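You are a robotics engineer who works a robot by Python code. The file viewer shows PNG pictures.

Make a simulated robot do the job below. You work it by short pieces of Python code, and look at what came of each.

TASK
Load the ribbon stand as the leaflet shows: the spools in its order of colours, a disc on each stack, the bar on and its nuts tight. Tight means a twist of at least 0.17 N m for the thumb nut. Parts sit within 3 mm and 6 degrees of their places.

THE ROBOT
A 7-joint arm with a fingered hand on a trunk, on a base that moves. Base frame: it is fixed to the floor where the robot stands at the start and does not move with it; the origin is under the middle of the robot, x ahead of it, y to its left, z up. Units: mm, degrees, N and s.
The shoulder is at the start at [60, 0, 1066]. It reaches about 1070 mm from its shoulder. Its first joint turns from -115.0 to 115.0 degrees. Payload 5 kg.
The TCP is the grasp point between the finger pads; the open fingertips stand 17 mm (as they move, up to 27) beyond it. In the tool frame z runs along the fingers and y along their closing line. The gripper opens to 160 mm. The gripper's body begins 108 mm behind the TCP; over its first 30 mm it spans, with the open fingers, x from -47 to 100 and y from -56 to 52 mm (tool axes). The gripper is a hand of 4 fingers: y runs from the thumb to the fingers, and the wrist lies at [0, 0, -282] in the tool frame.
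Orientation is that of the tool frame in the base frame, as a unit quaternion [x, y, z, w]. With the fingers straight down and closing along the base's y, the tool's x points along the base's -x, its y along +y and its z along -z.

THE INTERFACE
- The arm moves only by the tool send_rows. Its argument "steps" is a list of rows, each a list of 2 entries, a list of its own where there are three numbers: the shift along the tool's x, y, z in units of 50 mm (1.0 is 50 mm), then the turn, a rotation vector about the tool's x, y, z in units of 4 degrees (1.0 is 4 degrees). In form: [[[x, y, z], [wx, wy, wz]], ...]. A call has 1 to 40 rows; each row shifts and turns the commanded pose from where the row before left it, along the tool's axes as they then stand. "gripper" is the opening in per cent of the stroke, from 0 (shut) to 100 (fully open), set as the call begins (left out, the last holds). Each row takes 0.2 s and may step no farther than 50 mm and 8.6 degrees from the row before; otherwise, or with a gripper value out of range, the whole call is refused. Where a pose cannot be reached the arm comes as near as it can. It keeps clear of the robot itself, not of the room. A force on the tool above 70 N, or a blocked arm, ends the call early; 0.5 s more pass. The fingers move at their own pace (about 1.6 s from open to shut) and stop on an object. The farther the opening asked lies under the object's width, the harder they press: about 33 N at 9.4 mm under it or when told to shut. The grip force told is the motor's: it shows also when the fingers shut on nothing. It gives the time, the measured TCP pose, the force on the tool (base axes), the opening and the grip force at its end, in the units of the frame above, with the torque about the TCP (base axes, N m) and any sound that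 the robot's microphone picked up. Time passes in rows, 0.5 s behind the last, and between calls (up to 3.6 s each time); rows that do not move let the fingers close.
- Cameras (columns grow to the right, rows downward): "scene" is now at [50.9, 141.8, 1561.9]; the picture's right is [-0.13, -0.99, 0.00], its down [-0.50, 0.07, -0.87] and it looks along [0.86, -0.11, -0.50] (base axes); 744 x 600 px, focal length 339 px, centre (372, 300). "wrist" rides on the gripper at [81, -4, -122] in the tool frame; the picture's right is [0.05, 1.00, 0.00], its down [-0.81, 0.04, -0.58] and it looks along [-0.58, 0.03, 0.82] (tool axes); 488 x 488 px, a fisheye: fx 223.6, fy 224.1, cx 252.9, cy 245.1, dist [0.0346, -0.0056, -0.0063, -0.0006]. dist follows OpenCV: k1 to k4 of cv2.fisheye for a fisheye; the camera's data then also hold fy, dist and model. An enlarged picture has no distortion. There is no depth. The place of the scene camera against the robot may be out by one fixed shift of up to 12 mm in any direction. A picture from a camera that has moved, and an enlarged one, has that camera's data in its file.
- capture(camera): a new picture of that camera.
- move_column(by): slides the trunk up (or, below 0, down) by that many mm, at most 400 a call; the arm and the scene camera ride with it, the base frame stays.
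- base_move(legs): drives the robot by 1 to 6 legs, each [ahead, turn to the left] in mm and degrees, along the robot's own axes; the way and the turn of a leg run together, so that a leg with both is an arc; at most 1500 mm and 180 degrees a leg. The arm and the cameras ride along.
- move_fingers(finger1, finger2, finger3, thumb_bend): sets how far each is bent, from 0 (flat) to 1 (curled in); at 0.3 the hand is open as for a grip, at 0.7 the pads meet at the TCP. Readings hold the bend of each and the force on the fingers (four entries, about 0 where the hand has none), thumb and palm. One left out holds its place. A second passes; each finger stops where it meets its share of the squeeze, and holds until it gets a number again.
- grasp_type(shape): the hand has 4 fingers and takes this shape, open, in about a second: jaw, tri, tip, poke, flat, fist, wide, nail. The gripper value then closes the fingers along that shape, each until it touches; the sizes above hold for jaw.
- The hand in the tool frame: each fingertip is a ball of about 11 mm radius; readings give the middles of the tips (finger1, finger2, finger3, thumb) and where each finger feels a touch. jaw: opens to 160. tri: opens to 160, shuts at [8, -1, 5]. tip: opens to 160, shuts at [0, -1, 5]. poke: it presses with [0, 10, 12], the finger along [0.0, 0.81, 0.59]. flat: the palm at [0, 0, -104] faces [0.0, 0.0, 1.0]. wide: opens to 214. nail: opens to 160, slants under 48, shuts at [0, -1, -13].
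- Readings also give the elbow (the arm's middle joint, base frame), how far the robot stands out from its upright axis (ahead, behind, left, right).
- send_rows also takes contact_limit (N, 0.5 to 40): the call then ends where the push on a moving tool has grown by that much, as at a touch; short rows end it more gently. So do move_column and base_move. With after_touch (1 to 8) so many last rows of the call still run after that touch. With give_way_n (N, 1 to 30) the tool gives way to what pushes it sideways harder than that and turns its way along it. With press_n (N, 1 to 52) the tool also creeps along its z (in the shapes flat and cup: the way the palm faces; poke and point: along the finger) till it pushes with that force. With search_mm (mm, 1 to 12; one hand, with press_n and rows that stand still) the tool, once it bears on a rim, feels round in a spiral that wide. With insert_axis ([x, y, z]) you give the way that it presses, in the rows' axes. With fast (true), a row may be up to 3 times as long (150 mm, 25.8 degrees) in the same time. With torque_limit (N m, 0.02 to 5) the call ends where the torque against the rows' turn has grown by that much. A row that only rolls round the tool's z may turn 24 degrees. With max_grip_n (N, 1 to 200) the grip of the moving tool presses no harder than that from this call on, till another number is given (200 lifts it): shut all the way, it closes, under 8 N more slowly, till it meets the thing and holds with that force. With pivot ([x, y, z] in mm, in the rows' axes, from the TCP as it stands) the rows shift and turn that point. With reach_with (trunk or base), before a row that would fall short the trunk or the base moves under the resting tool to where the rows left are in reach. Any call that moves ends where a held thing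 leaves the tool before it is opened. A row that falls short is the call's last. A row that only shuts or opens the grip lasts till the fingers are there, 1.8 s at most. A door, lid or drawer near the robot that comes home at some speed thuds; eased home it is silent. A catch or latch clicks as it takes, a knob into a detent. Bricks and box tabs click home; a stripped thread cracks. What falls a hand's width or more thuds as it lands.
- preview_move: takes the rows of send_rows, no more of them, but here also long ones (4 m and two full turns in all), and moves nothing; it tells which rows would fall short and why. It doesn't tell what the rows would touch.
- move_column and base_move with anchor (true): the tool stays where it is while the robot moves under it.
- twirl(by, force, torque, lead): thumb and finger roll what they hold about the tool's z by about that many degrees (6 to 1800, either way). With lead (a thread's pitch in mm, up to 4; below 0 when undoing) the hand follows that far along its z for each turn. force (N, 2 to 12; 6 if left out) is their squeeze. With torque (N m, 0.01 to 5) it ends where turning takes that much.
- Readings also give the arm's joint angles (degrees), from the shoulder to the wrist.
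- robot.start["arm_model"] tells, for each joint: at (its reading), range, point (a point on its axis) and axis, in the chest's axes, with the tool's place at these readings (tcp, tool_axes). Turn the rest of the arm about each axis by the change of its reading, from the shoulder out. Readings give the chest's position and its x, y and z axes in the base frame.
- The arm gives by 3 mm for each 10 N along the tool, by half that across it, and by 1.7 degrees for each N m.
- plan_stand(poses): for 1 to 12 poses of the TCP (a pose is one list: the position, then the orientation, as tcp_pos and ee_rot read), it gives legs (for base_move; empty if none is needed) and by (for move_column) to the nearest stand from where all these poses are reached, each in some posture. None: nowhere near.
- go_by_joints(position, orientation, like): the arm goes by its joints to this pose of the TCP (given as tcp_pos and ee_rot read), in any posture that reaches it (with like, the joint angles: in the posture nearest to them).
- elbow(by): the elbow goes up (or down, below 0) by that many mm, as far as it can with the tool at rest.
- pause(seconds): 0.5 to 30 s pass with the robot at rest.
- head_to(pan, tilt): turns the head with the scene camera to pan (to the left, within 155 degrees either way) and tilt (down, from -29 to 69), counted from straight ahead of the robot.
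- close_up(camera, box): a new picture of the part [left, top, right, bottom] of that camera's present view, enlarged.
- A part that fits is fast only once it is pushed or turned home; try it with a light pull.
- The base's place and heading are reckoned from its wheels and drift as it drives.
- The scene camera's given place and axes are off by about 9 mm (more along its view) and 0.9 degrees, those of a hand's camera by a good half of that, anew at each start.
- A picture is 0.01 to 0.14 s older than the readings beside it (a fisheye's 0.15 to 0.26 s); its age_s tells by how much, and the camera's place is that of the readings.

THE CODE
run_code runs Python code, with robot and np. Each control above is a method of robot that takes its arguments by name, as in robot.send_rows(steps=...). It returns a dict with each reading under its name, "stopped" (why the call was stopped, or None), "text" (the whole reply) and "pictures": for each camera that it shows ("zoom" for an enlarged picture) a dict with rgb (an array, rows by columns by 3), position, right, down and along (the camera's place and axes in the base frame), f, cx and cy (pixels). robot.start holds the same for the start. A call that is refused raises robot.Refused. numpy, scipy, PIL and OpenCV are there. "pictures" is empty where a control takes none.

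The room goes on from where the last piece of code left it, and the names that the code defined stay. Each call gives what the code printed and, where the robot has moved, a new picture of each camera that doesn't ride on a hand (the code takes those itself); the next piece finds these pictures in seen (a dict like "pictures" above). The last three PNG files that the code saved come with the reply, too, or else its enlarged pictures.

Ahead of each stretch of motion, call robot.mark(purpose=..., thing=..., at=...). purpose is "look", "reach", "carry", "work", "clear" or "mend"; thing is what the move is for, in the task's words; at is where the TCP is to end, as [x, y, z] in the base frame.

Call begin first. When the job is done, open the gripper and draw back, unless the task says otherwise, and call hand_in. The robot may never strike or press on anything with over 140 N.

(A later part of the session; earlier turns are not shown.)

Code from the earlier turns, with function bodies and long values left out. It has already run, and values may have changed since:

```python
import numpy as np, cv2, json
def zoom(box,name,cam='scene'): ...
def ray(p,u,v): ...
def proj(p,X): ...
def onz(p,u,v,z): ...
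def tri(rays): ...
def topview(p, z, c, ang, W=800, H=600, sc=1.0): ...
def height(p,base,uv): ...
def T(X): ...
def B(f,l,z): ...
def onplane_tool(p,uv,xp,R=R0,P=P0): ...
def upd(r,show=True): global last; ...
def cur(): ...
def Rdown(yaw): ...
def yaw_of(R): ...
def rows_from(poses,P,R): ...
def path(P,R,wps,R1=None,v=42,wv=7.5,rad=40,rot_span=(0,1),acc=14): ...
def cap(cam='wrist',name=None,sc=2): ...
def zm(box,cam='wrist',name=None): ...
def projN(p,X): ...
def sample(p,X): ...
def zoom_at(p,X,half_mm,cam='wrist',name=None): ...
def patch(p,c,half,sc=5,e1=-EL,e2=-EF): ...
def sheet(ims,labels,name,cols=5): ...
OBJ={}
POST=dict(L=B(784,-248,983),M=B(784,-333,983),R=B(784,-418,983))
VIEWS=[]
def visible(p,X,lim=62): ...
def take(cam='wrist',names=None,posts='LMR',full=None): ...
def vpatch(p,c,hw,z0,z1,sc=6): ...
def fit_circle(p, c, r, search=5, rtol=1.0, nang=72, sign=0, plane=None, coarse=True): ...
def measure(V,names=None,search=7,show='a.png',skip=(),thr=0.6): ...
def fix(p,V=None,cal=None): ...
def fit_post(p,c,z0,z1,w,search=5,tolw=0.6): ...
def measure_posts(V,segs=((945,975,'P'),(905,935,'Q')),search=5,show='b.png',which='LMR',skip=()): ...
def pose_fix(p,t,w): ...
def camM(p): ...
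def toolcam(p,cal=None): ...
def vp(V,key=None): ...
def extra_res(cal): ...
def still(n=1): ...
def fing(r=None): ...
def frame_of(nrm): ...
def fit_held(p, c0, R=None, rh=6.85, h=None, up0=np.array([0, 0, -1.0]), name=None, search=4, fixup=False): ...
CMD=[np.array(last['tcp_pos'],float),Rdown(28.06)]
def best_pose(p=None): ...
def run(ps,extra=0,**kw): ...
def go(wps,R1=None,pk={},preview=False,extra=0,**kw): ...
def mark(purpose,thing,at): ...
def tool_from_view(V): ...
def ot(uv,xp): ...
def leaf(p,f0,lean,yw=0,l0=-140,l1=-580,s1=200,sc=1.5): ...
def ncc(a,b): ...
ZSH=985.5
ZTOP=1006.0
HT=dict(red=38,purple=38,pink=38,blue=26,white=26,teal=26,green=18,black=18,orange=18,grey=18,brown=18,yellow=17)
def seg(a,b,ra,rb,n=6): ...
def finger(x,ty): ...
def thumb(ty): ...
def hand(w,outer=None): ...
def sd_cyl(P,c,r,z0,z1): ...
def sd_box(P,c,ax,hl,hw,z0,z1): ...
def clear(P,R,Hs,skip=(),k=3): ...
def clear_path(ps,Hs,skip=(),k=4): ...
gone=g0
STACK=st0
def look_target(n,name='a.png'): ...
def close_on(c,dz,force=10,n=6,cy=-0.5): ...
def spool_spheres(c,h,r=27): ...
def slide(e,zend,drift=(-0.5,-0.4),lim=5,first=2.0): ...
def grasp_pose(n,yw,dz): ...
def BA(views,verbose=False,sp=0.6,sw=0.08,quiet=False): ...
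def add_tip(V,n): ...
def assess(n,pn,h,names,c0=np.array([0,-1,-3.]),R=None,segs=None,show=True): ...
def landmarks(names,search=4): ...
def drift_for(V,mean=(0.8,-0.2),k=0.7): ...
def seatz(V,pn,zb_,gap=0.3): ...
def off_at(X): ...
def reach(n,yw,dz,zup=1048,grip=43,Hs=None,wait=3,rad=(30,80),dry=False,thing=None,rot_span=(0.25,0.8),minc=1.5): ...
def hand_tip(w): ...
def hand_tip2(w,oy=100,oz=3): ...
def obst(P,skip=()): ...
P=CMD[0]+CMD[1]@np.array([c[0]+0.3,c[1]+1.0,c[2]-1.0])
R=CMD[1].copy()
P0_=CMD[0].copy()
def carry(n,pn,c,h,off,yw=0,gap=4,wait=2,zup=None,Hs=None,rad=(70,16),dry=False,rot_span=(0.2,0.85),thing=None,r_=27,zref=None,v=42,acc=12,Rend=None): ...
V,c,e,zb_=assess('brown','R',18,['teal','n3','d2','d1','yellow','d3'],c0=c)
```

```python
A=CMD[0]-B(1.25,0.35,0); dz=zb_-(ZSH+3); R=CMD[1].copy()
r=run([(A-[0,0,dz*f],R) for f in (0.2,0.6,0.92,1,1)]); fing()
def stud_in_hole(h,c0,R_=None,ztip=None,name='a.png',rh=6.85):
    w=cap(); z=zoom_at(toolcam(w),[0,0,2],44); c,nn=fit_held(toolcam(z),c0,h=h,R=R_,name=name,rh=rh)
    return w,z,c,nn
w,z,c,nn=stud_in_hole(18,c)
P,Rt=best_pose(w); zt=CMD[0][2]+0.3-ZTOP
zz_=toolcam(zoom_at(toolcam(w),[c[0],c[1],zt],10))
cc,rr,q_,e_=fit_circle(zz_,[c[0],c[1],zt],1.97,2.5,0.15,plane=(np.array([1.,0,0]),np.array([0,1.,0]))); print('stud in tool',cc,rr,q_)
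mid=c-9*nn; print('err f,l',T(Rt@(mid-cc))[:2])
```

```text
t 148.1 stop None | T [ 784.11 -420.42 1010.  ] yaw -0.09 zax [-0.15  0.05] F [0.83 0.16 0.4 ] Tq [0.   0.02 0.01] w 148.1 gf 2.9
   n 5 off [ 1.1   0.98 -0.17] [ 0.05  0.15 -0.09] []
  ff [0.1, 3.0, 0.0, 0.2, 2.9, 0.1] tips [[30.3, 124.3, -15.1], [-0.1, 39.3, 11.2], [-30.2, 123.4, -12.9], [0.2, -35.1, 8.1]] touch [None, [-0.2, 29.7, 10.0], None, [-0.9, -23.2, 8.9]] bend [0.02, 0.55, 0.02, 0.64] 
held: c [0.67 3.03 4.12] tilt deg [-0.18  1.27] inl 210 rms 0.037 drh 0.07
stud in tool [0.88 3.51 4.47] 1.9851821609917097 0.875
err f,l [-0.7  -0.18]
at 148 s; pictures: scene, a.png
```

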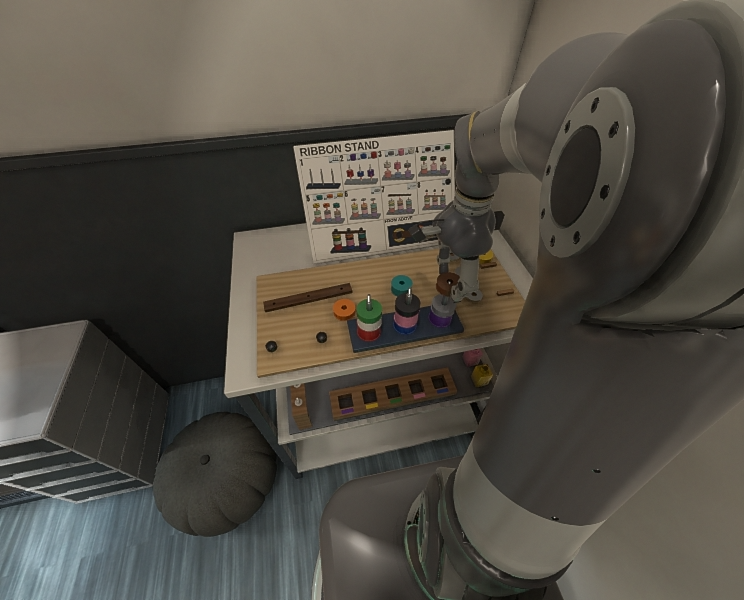

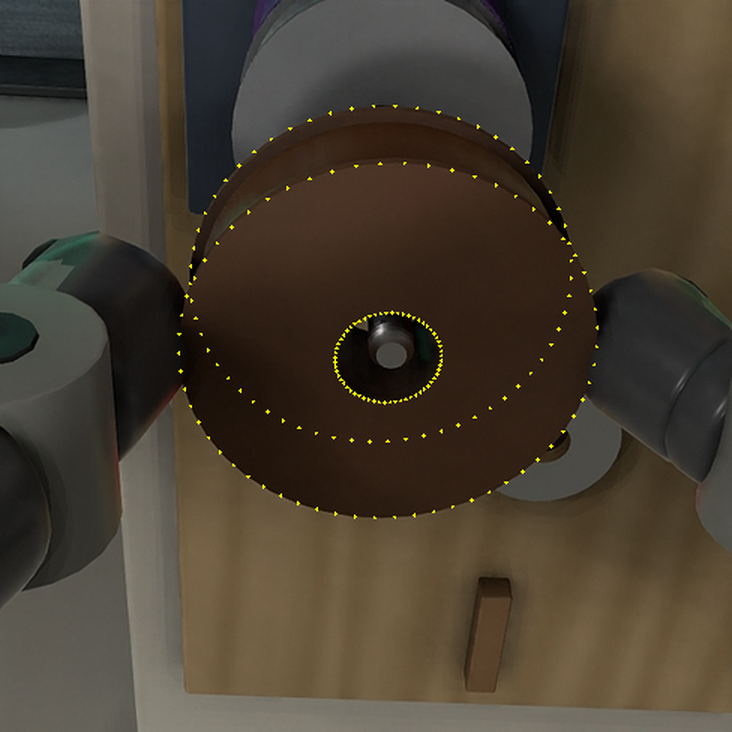

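```python
r=slide(B(-0.75,-0.15,0),CMD[0][2]-(ZSH+3-STACK['R'])+0.8,drift=(0,0),first=1.0,lim=3)
w=cap('wrist','b.png')
```

```text
t 151.1 stop None | T [ 784.95 -419.18  957.4 ] yaw -0.09 zax [-0.15  0.05] F [ 0.44 -0.06  0.  ] Tq [-0.01  0.02  0.  ] w 148.1 gf 3.0
   off [ 1.2   2.07 -0.07]
  ff [0.0, 3.0, 0.1, 0.1, 3.0, 0.0] tips [[30.3, 124.3, -15.1], [-0.1, 39.3, 11.2], [-30.2, 123.4, -12.9], [-0.1, -34.1, 8.1]] touch [None, [0.4, 30.4, 9.9], None, [0.3, -22.7, 9.3]] bend [0.02, 0.55, 0.02, 0.64]
at 151 s; pictures: scene, b.png
```

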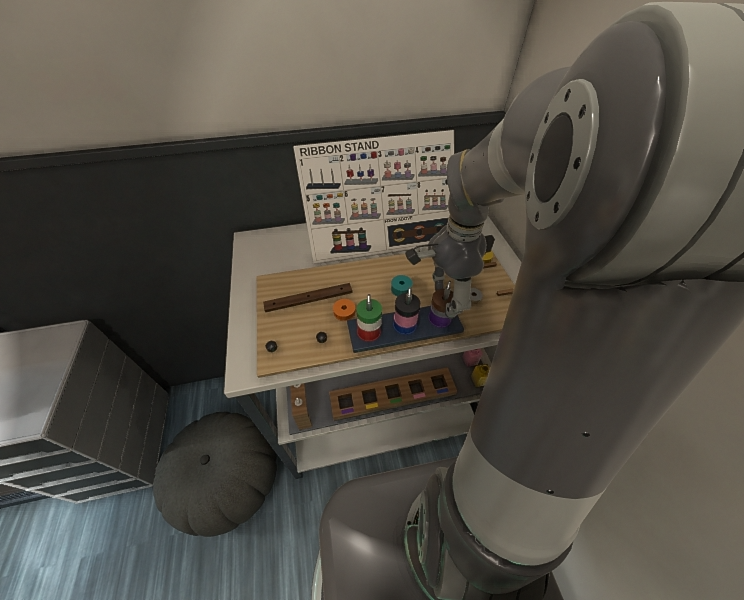

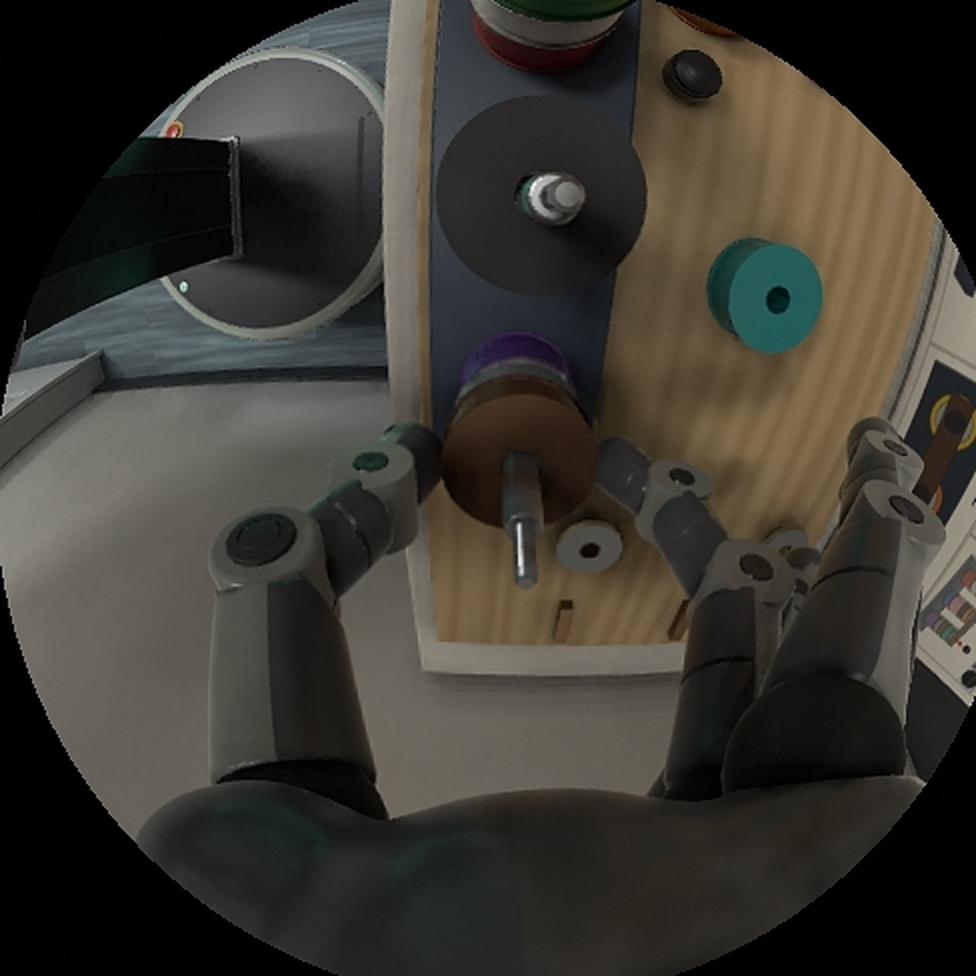

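```python
STACK['R']+=18
def best_yaws(n,Hs,dz,lo=-180,hi=95,k=4):
    X=OBJ[n]['X']; out=[]
    for yw in range(lo,hi,5):
        R=Rdown(yw); cl=clear(X+R[:,1]+[0,0,dz],R,Hs,(n,'board'),1)[0]; out.append((cl[0],yw,cl[1]))
    pk=[o for i,o in enumerate(out) if o[0]>=out[i-1][0] and o[0]>out[(i+1)%len(out)][0]]
    return sorted(pk,reverse=True)[:k]
def tipall(w,wc): return np.r_[hand_tip(w),hand_tip2(wc,95,4.5),hand_tip2(wc,108,-3)]
g0=set(gone); st0=dict(STACK)
for n,pn in [('teal','R'),('orange','M'),('yellow','L')]:
    print(n,'tip',best_yaws(n,tipall(67,50),0)); print(n,'jaw',best_yaws(n,np.r_[hand(67),hand(52,17)],1))
    gone.add(n); STACK[pn]+=HT[n]
for n in ('d3','d2','d1'):
    print(n,T(OBJ[n]['X']),'tip',best_yaws(n,tipall(54,40),5)); print(n,'jaw',best_yaws(n,np.r_[hand(54),hand(40,11)],5)); gone.add(n)
gone=g0; STACK=st0
```

```text
teal tip [(39.2, -55, 'n3'), (34.8, -85, 'd2'), (25.3, 45, 'bar'), (22.8, 15, 'base')]
teal jaw [(41.7, -80, 'base'), (39.6, -55, 'n3'), (31.8, 50, 'stackR'), (23.2, 15, 'base')]
orange tip [(18.0, -55, 'n3'), (5.4, -30, 'bar'), (-6.0, 55, 'bar'), (-7.9, 65, 'bar')]
orange jaw [(-5.5, 60, 'bar'), (-5.9, -50, 'bar'), (-6.2, -10, 'bar'), (-7.3, -85, 'n3')]
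yellow tip [(-1.8, -135, 'block0'), (-2.4, 75, 'd1'), (-3.3, -45, 'block0'), (-8.9, 35, 'block0')]
yellow jaw [(6.0, -60, 'block0'), (5.0, 65, 'block0'), (-8.3, -145, 'block0')]
d3 [ 842.53 -529.91  874.9 ] tip [(22.9, -140, 'd2'), (17.0, 55, 'block1'), (6.9, -95, 'block1'), (5.0, -40, 'd2')]
d3 jaw [(11.4, -160, 'd2'), (8.1, -105, 'block1'), (7.9, -85, 'block1'), (7.0, 90, 'base')]
d2 [ 921.61 -533.23  874.89] tip [(24.4, 55, 'd1'), (17.5, -45, 'block0'), (6.4, -140, 'block1'), (4.4, -80, 'block0')]
d2 jaw [(10.2, -145, 'd1'), (8.2, 85, 'block0'), (5.9, -70, 'd1'), (5.2, -90, 'block0')]
d1 [ 992.54 -530.61  874.86] tip [(34.1, -75, 'leaflet'), (22.8, 90, 'leaflet'), (15.0, -170, 'leaflet'), (4.7, -125, 'block0')]
d1 jaw [(23.7, -120, 'block0'), (22.9, -135, 'block0'), (21.9, 90, 'leaflet'), (19.2, -85, 'leaflet')]
at 151 s; pictures: none, as the robot has not moved
```

```python
r=reach('teal',8,2.5,grip=44,rad=(30,55),Hs=hand_tip(70),wait=3); fing()
c,nn=look_target('teal')
```

```text
clear [(3.3, 'stackR'), (5.4, 'board'), (7.0, 'teal'), (16.2, 'stackM')] 13
t 155.6 stop None | T [ 909.26 -361.53  886.5 ] yaw 7.80 zax [-0.13 -0.22] F [-0.55  0.26 -0.6 ] Tq [0.02 0.02 0.03] w 70.6 gf 0.0
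   n 17 off [ 2.04 -1.22 -0.8 ] [-0.22  0.13 -0.2 ] []
  ff [0.0, 0.0, 0.0, 0.1, 0.0, 0.0] tips [[30.3, 124.3, -15.1], [0.1, 45.2, 7.0], [-30.0, 123.8, -15.0], [-0.7, -47.5, 4.2]] touch None bend [0.02, 0.52, 0.02, 0.52] 
held: c [ 0.82 -0.23 -1.35] tilt deg [-0.57 -0.37] inl 235 rms 0.034 drh 0.07
at 156 s; pictures: scene, b.png, a.png
```

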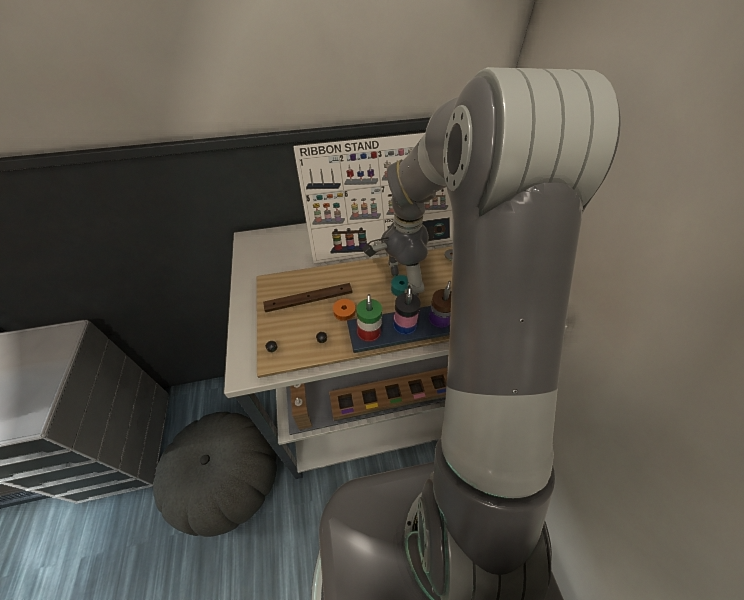

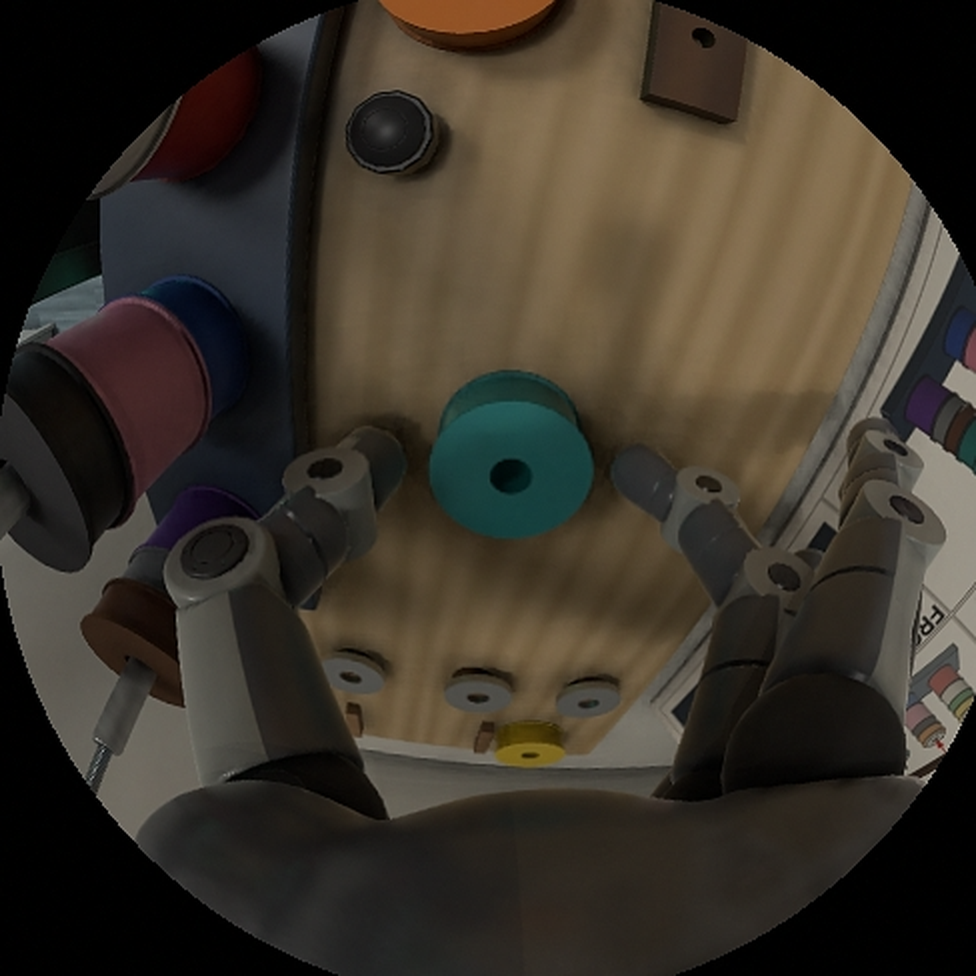

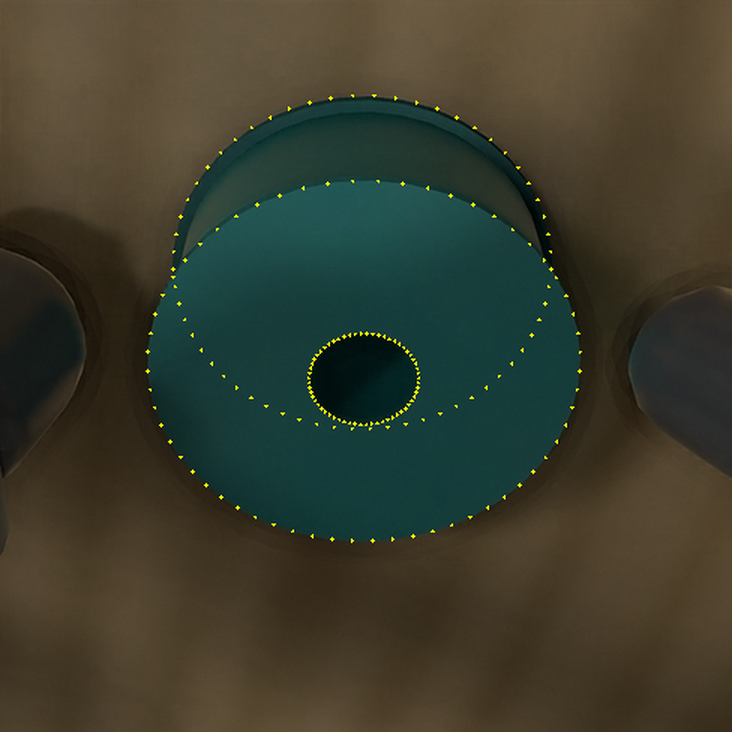

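```python
def close_on(c,dz,force=10,n=6,cy=-0.5,g=0):
    d=np.array([c[0],c[1]-cy,c[2]+dz]); P=CMD[0]+CMD[1]@d
    r=run([(P,CMD[1].copy())],extra=n,gripper=g,max_grip_n=force); fing(); return r
r=close_on(c,3.0,n=5,cy=-1.0,g=29)
c,nn=look_target('teal')
```

```text
t 157.3 stop None | T [ 907.66 -359.1   885.7 ] yaw 7.80 zax [-0.13 -0.22] F [-0.91  0.26 -0.3 ] Tq [ 0.01 -0.04  0.  ] w 49.2 gf 9.7
   n 6 off [-0.21  0.3   0.06] [-0.22  0.13 -0.2 ] []
  ff [0.0, 8.4, 0.0, 0.1, 8.5, 0.1] tips [[29.8, 105.9, 0.1], [0.6, 33.5, 5.8], [-30.3, 103.8, -0.3], [-0.4, -37.8, 3.4]] touch [None, [0.4, 25.4, 6.1], None, [-0.3, -28.5, 4.2]] bend [0.17, 0.59, 0.19, 0.57] 
held: c [-0.16 -1.61 -3.29] tilt deg [-0.57 -0.26] inl 230 rms 0.037 drh 0.07
at 157 s; pictures: scene, b.png, a.png
```

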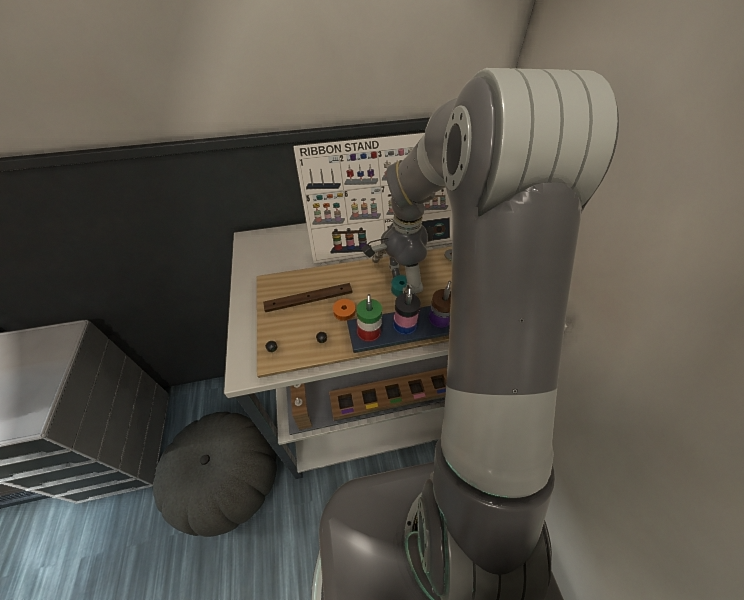

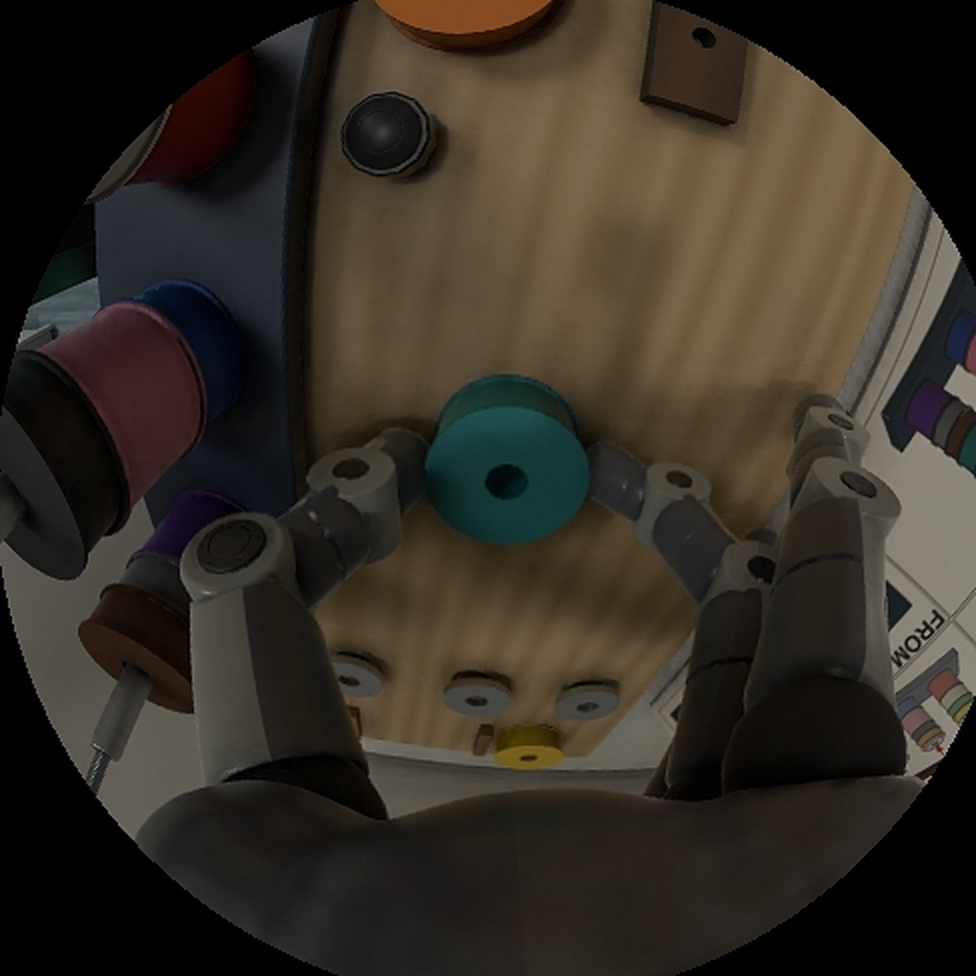

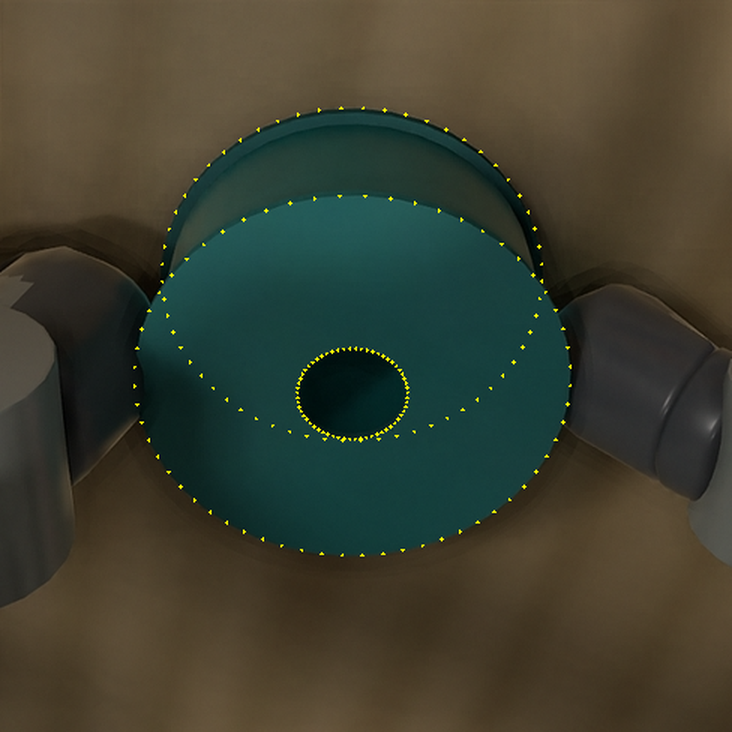

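```python
r=carry('teal','R',c,26,B(1.3,0.6,-0.3),wait=0,Hs=hand_tip2(50,95,4.5),rad=(55,16),rot_span=(0.3,0.9))
V,c,e,zb_=assess('teal','R',26,['n3','d2','d1','yellow','d3'],c0=c)
```

```text
clear [(15.1, 'postR'), (19.1, 'stackM'), (30.4, 'stackR'), (31.5, 'base')]
t 160.4 stop None | T [ 788.89 -419.09 1012.8 ] yaw -0.04 zax [-0.41  0.04] F [-0.7  -0.13  0.5 ] Tq [ 0.02 -0.01 -0.01] w 48.8 gf 9.7
   n 15 off [0.86 1.44 0.29] [ 0.04  0.41 -0.04] []
  ff [0.0, 8.7, 0.0, 0.0, 8.7, 0.0] tips [[30.0, 94.7, 3.9], [0.6, 33.5, 5.8], [-30.1, 100.0, 2.5], [-0.4, -37.8, 3.4]] touch [None, [-0.2, 26.5, 5.1], None, [0.8, -28.6, 4.0]] bend [0.27, 0.59, 0.22, 0.57] 
tip M [ 0.84 -0.87] 1.94 1.0 [ 0.85 -0.76] True
rms 0.56 cal [-2.49  0.6  -1.02] [-0.15  0.32  0.17] R [26.89 20.92] big [('0 grey R', -4.2), ('1 purple R', -3.0)] posts [array([ 788.12, -250.39]), array([ 787.95, -335.33]), array([ 787.75, -420.18])]
held: c [-0.28 -1.52 -3.27] tilt deg [-0.67 -0.08] inl 222 rms 0.037 drh 0.07
seen ['d1', 'n3'] tool-cmd [0.14 1.27 0.3 ] tool-read [-0.71 -0.17  0.01]
bottom z 990.1 err f,l [-1.19  0.97] top err [-1.07  0.63] tilt [ 0.28 -0.74]
at 160 s; pictures: scene, b.png, c.png, a.png
```

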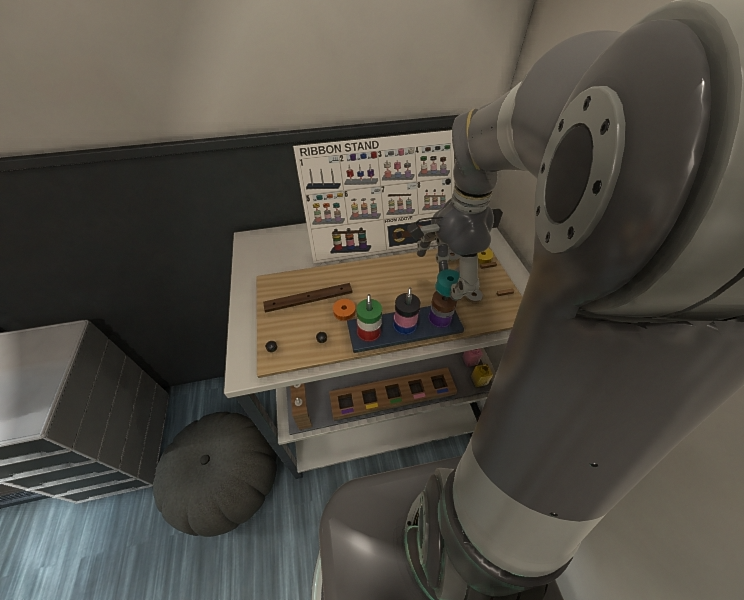

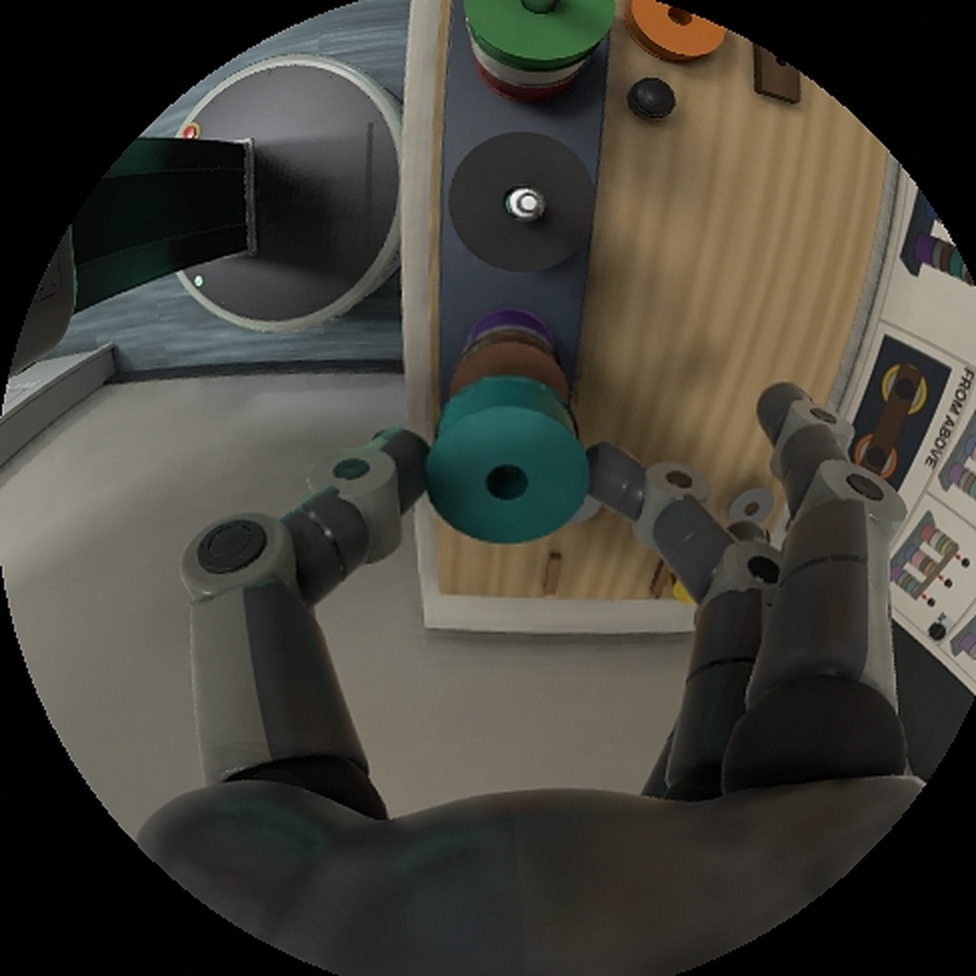

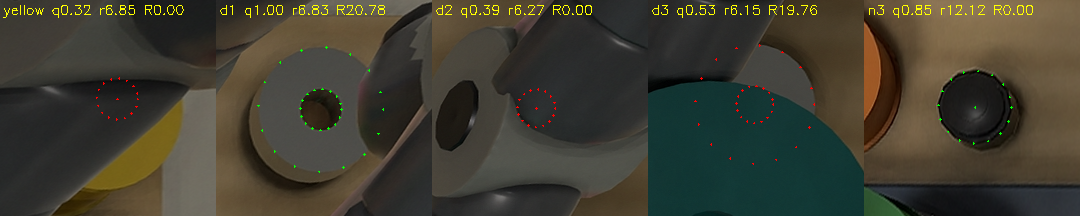

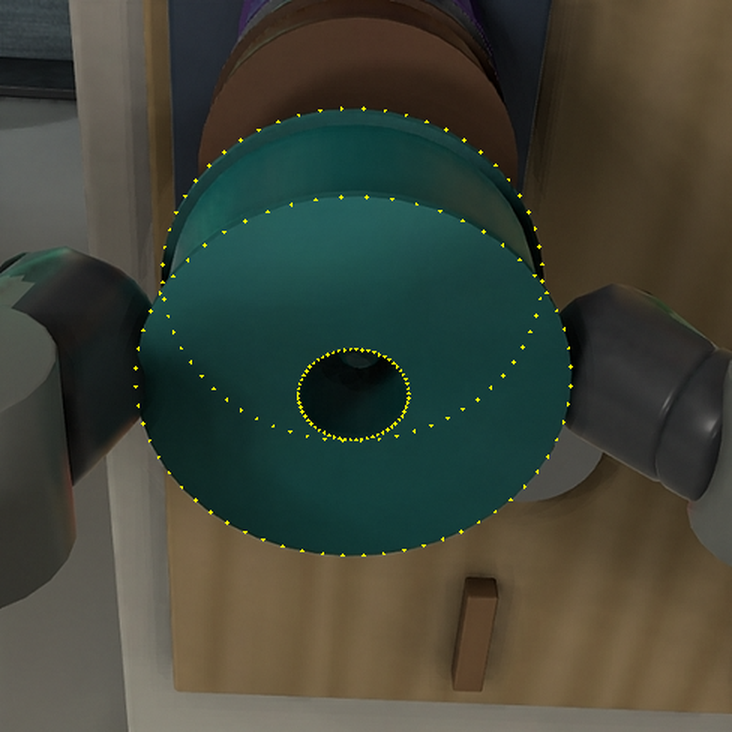

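```python
r=slide(B(-1.1,0.8,0),seatz(V,'R',zb_,0.5),drift=drift_for(V,(1.3,0.8)))
w=cap('wrist','b.png'); z=zoom_at(toolcam(w),[0,0,2],44,name='a.png')
```

```text
t 161.9 stop stopped in row 5: the force on the tool changed by as much as was asked; the commanded pose now lies on the row's line, as far along as the tool got | T [ 790.19 -419.5  1007.4 ] yaw 0.06 zax [-0.52  0.24] F [-0.61 -0.19  0.1 ] Tq [-0.01  0.03 -0.01] w 49.7 gf 9.8
   off [1.1  1.82 0.  ]
  ff [0.0, 9.0, 0.1, 0.0, 9.3, 0.1] tips [[30.0, 94.7, 3.9], [0.6, 33.5, 5.8], [-30.1, 100.0, 2.5], [-0.4, -37.8, 3.4]] touch [None, [0.0, 25.7, 6.1], None, [-0.2, -26.6, 3.9]] bend [0.27, 0.58, 0.22, 0.57]
at 162 s; pictures: scene, b.png, a.png
```

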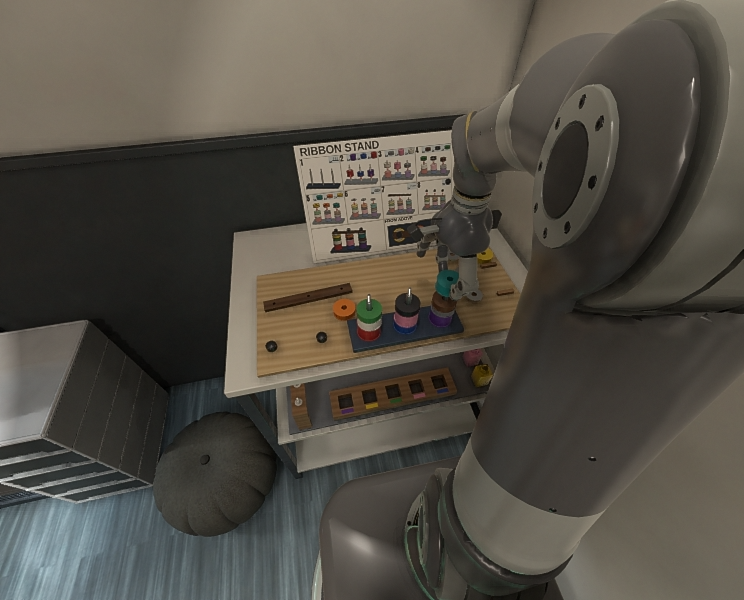

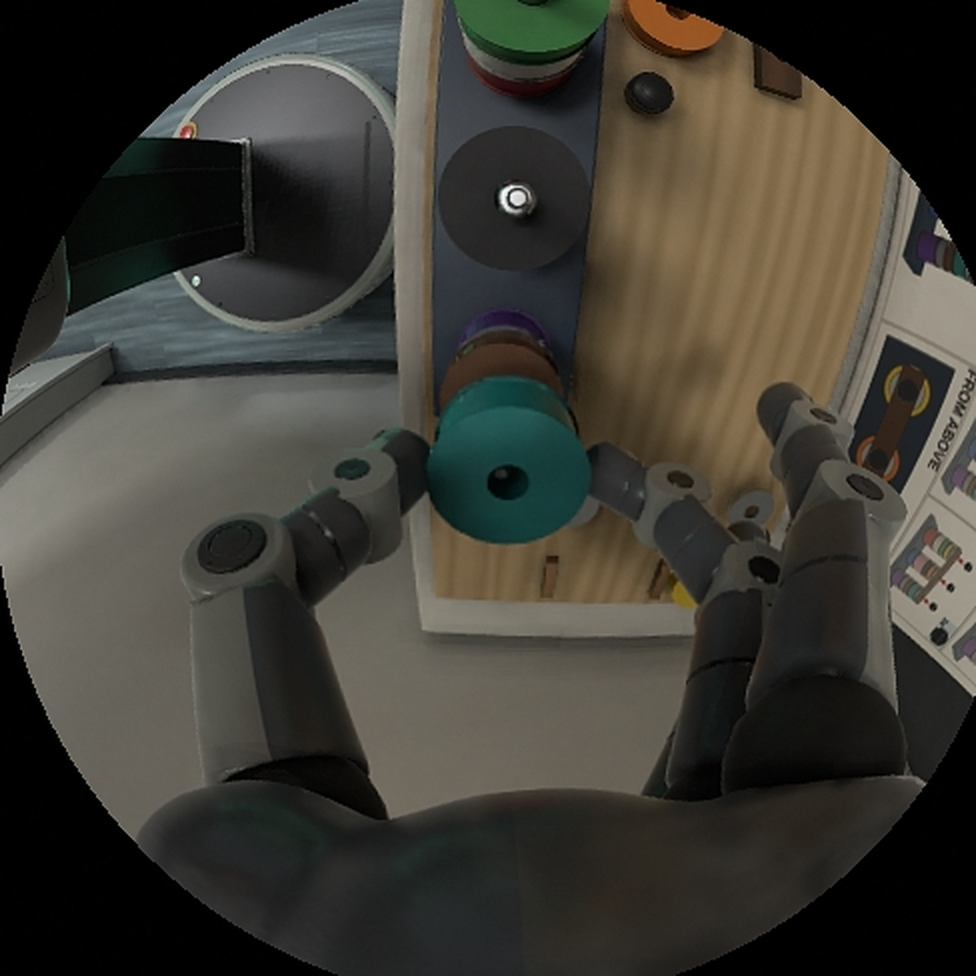

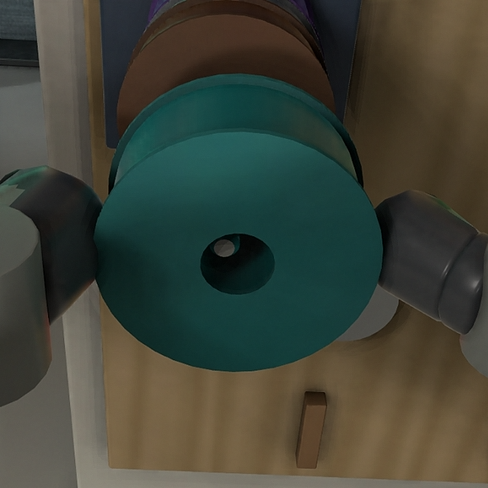

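```python
V,c,e,zb_=assess('teal','R',26,['n3','d1'],c0=c)
def stud_err(V,c,zt):
    w=V['p']; zz_=toolcam(zoom_at(toolcam(w),[c[0],c[1],zt],10))
    cc,rr,q_,e_=fit_circle(zz_,[c[0],c[1],zt],1.97,3.5,0.15,plane=(np.array([1.,0,0]),np.array([0,1.,0]))); print('stud in tool',cc,rr,q_,'err f,l',T(CMD[1]@(c-cc))[:2]); return cc
stud_err(V,c,tool_from_view(V)[0][2]-ZTOP)
```

```text
tip M [-0.8   0.18] 1.96 1.0 [-0.71  0.2 ] True
rms 0.55 cal [-2.46  0.57 -1.06] [-0.15  0.32  0.18] R [26.89 20.92] big [('0 grey R', -4.2), ('1 purple R', -3.0)] posts [array([ 788.1 , -250.33]), array([ 787.9 , -335.26]), array([ 787.68, -420.12])]
held: c [-0.19 -1.11 -3.6 ] tilt deg [-0.54  0.15] inl 227 rms 0.036 drh 0.07
seen ['d1', 'n3'] tool-cmd [ 2.11  1.13 -0.55] tool-read [ 1.01 -0.69 -0.55]
bottom z 984.5 err f,l [2.23 0.01] top err [ 2.44 -0.26] tilt [ 0.46 -0.59]
stud in tool [ 0.37 -3.58  0.85] 1.9835872162459012 1.0 err f,l [ 2.47 -0.56]
at 162 s; pictures: b.png, c.png, a.png
```

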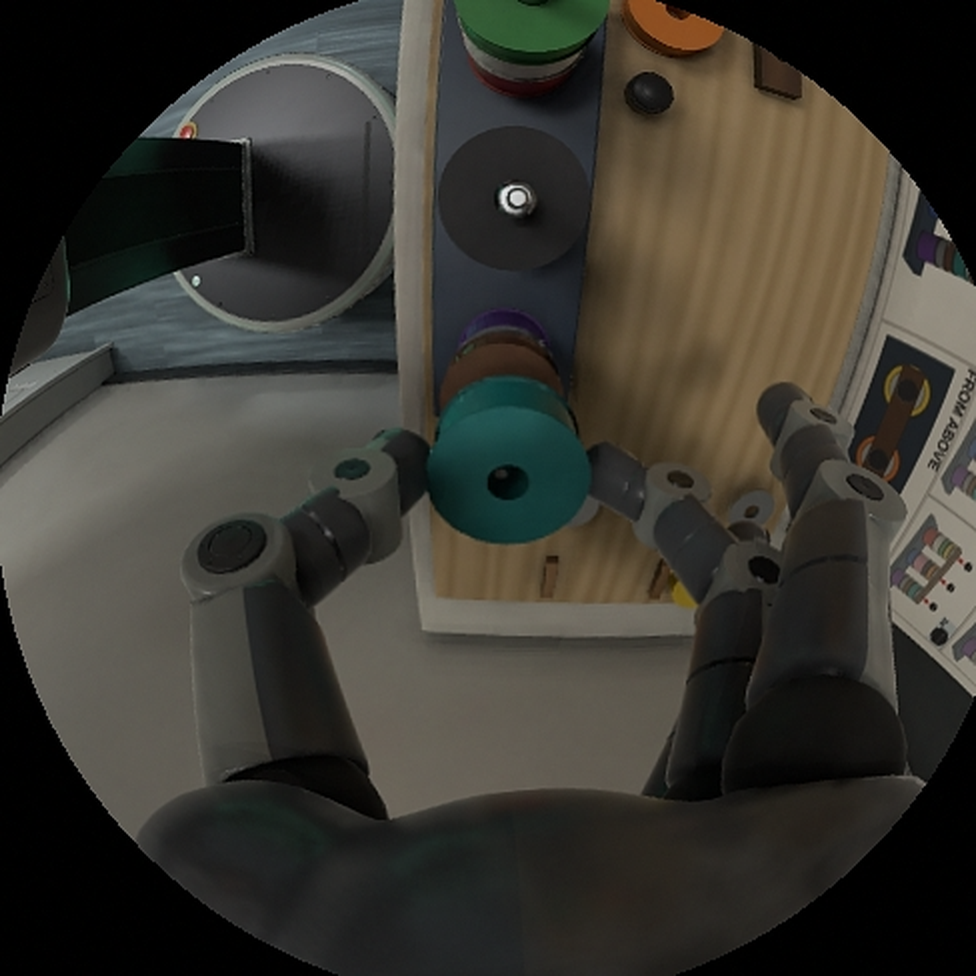

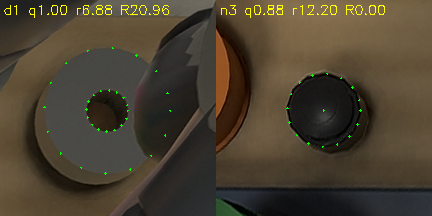

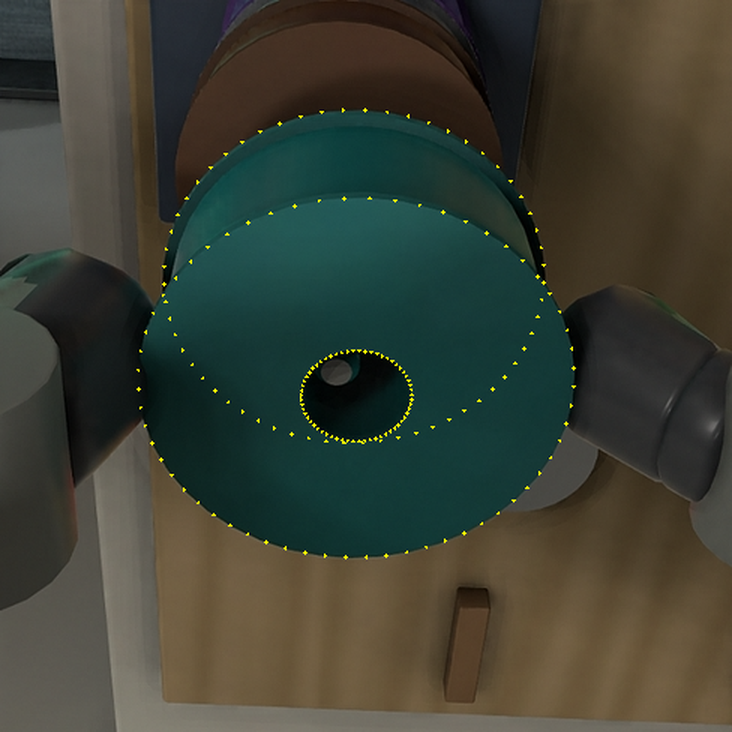

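```python
r=slide(B(2.2,-0.3,0),seatz(V,'R',zb_,0.5),drift=(0.3,0),first=-1.2)
w=cap('wrist','b.png'); z=zoom_at(toolcam(w),[0,0,2],44,name='a.png')
```

```text
t 164.3 stop None | T [ 788.04 -420.69  975.9 ] yaw 0.06 zax [-0.31  0.1 ] F [-0.14 -0.03 -1.3 ] Tq [-0.   -0.04 -0.02] w 49.7 gf 10.3
   off [ 1.05  0.33 -0.54]
  ff [0.1, 9.2, 0.0, 0.0, 8.8, 0.0] tips [[30.0, 94.7, 3.9], [0.6, 33.5, 5.8], [-30.1, 100.0, 2.5], [-0.4, -37.8, 3.4]] touch [None, [-0.6, 25.7, 6.0], None, [-0.5, -27.5, 4.0]] bend [0.27, 0.58, 0.22, 0.57]
at 164 s; pictures: scene, b.png, a.png
```

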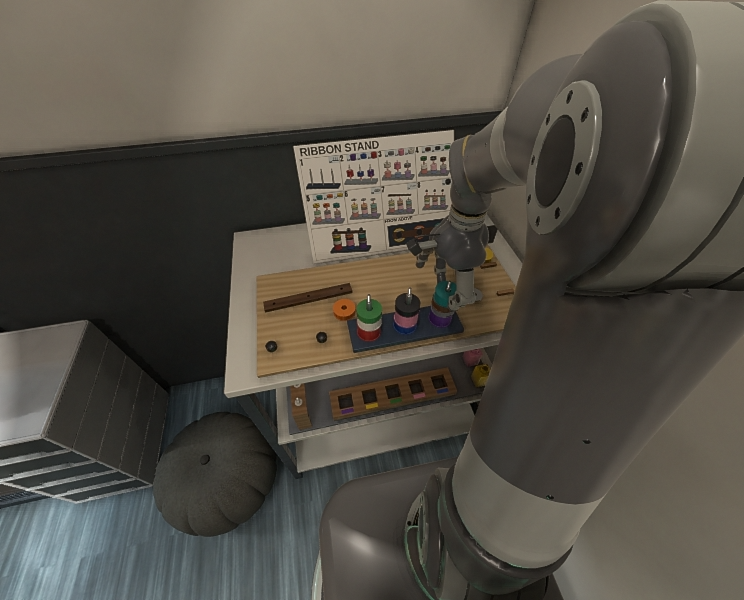

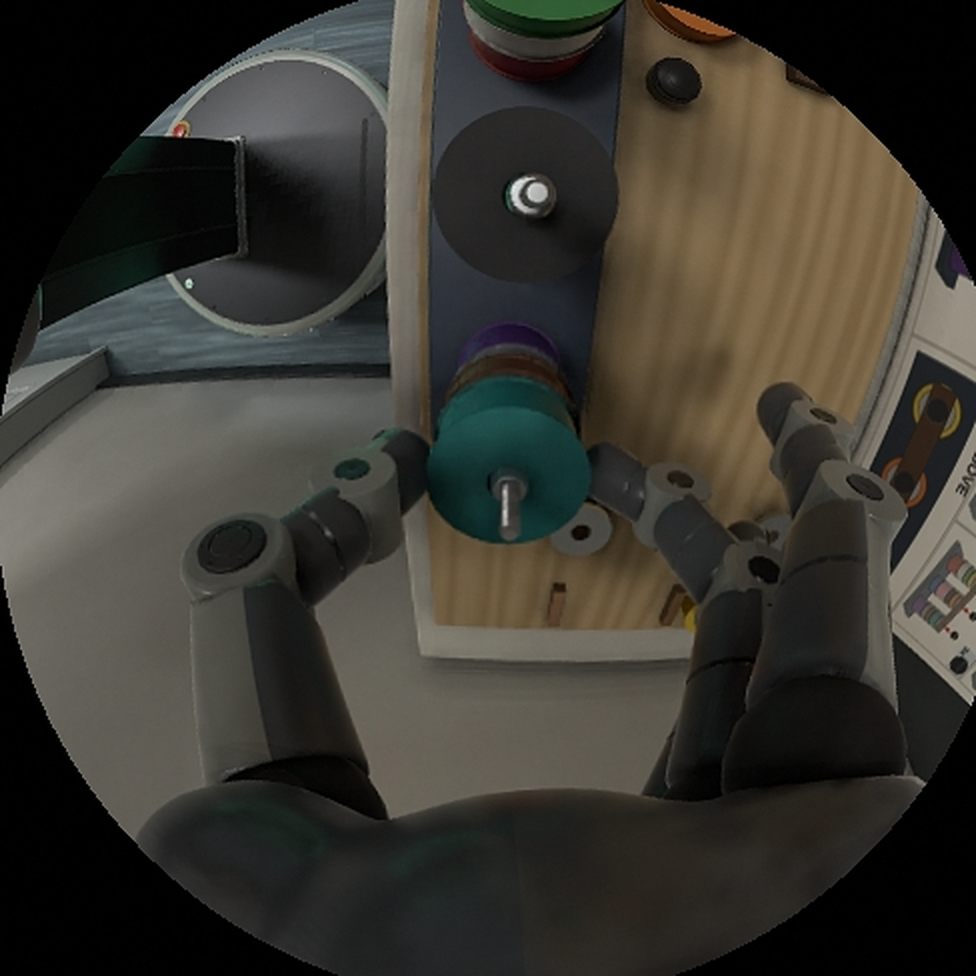

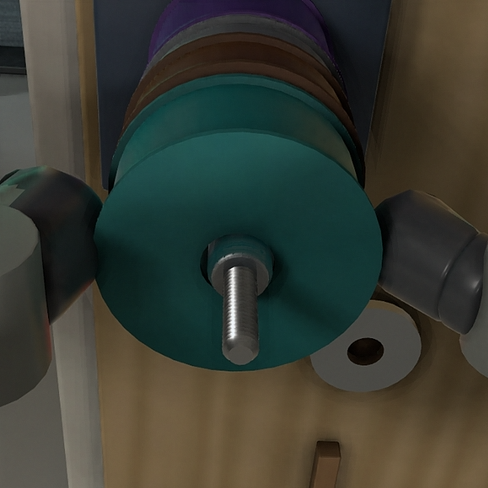

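```python
STACK['R']+=26
r=reach('orange',-53,-2.0,grip=43,rad=(30,60),Hs=hand_tip(69),wait=2,rot_span=(0.15,0.75)); fing()
c,nn=look_target('orange')
landmarks(['orange','b2','b3','b1','n3','n2'])
```

```text
clear [(2.4, 'board'), (5.9, 'stackR'), (7.2, 'orange'), (19.2, 'n3')] 15
t 169.0 stop None | T [ 867.93 -205.61  884.4 ] yaw -53.04 zax [-0.11 -0.23] F [ 0.12  0.53 -1.  ] Tq [ 0.02  0.02 -0.02] w 68.5 gf 0.1
   n 18 off [1.95 1.06 0.46] [-0.23  0.11 -0.04] []
  ff [0.0, 0.1, 0.0, 0.0, 0.1, 0.0] tips [[29.9, 124.0, -14.2], [0.5, 45.0, 6.0], [-30.1, 124.9, -15.4], [0.4, -45.8, 3.5]] touch None bend [0.02, 0.53, 0.01, 0.53] 
held: c [ 0.72 -0.67  3.45] tilt deg [-0.5  -0.14] inl 227 rms 0.036 drh 0.06
['orange', 'b2', 'b3']
at 169 s; pictures: scene, b.png, a.png
```

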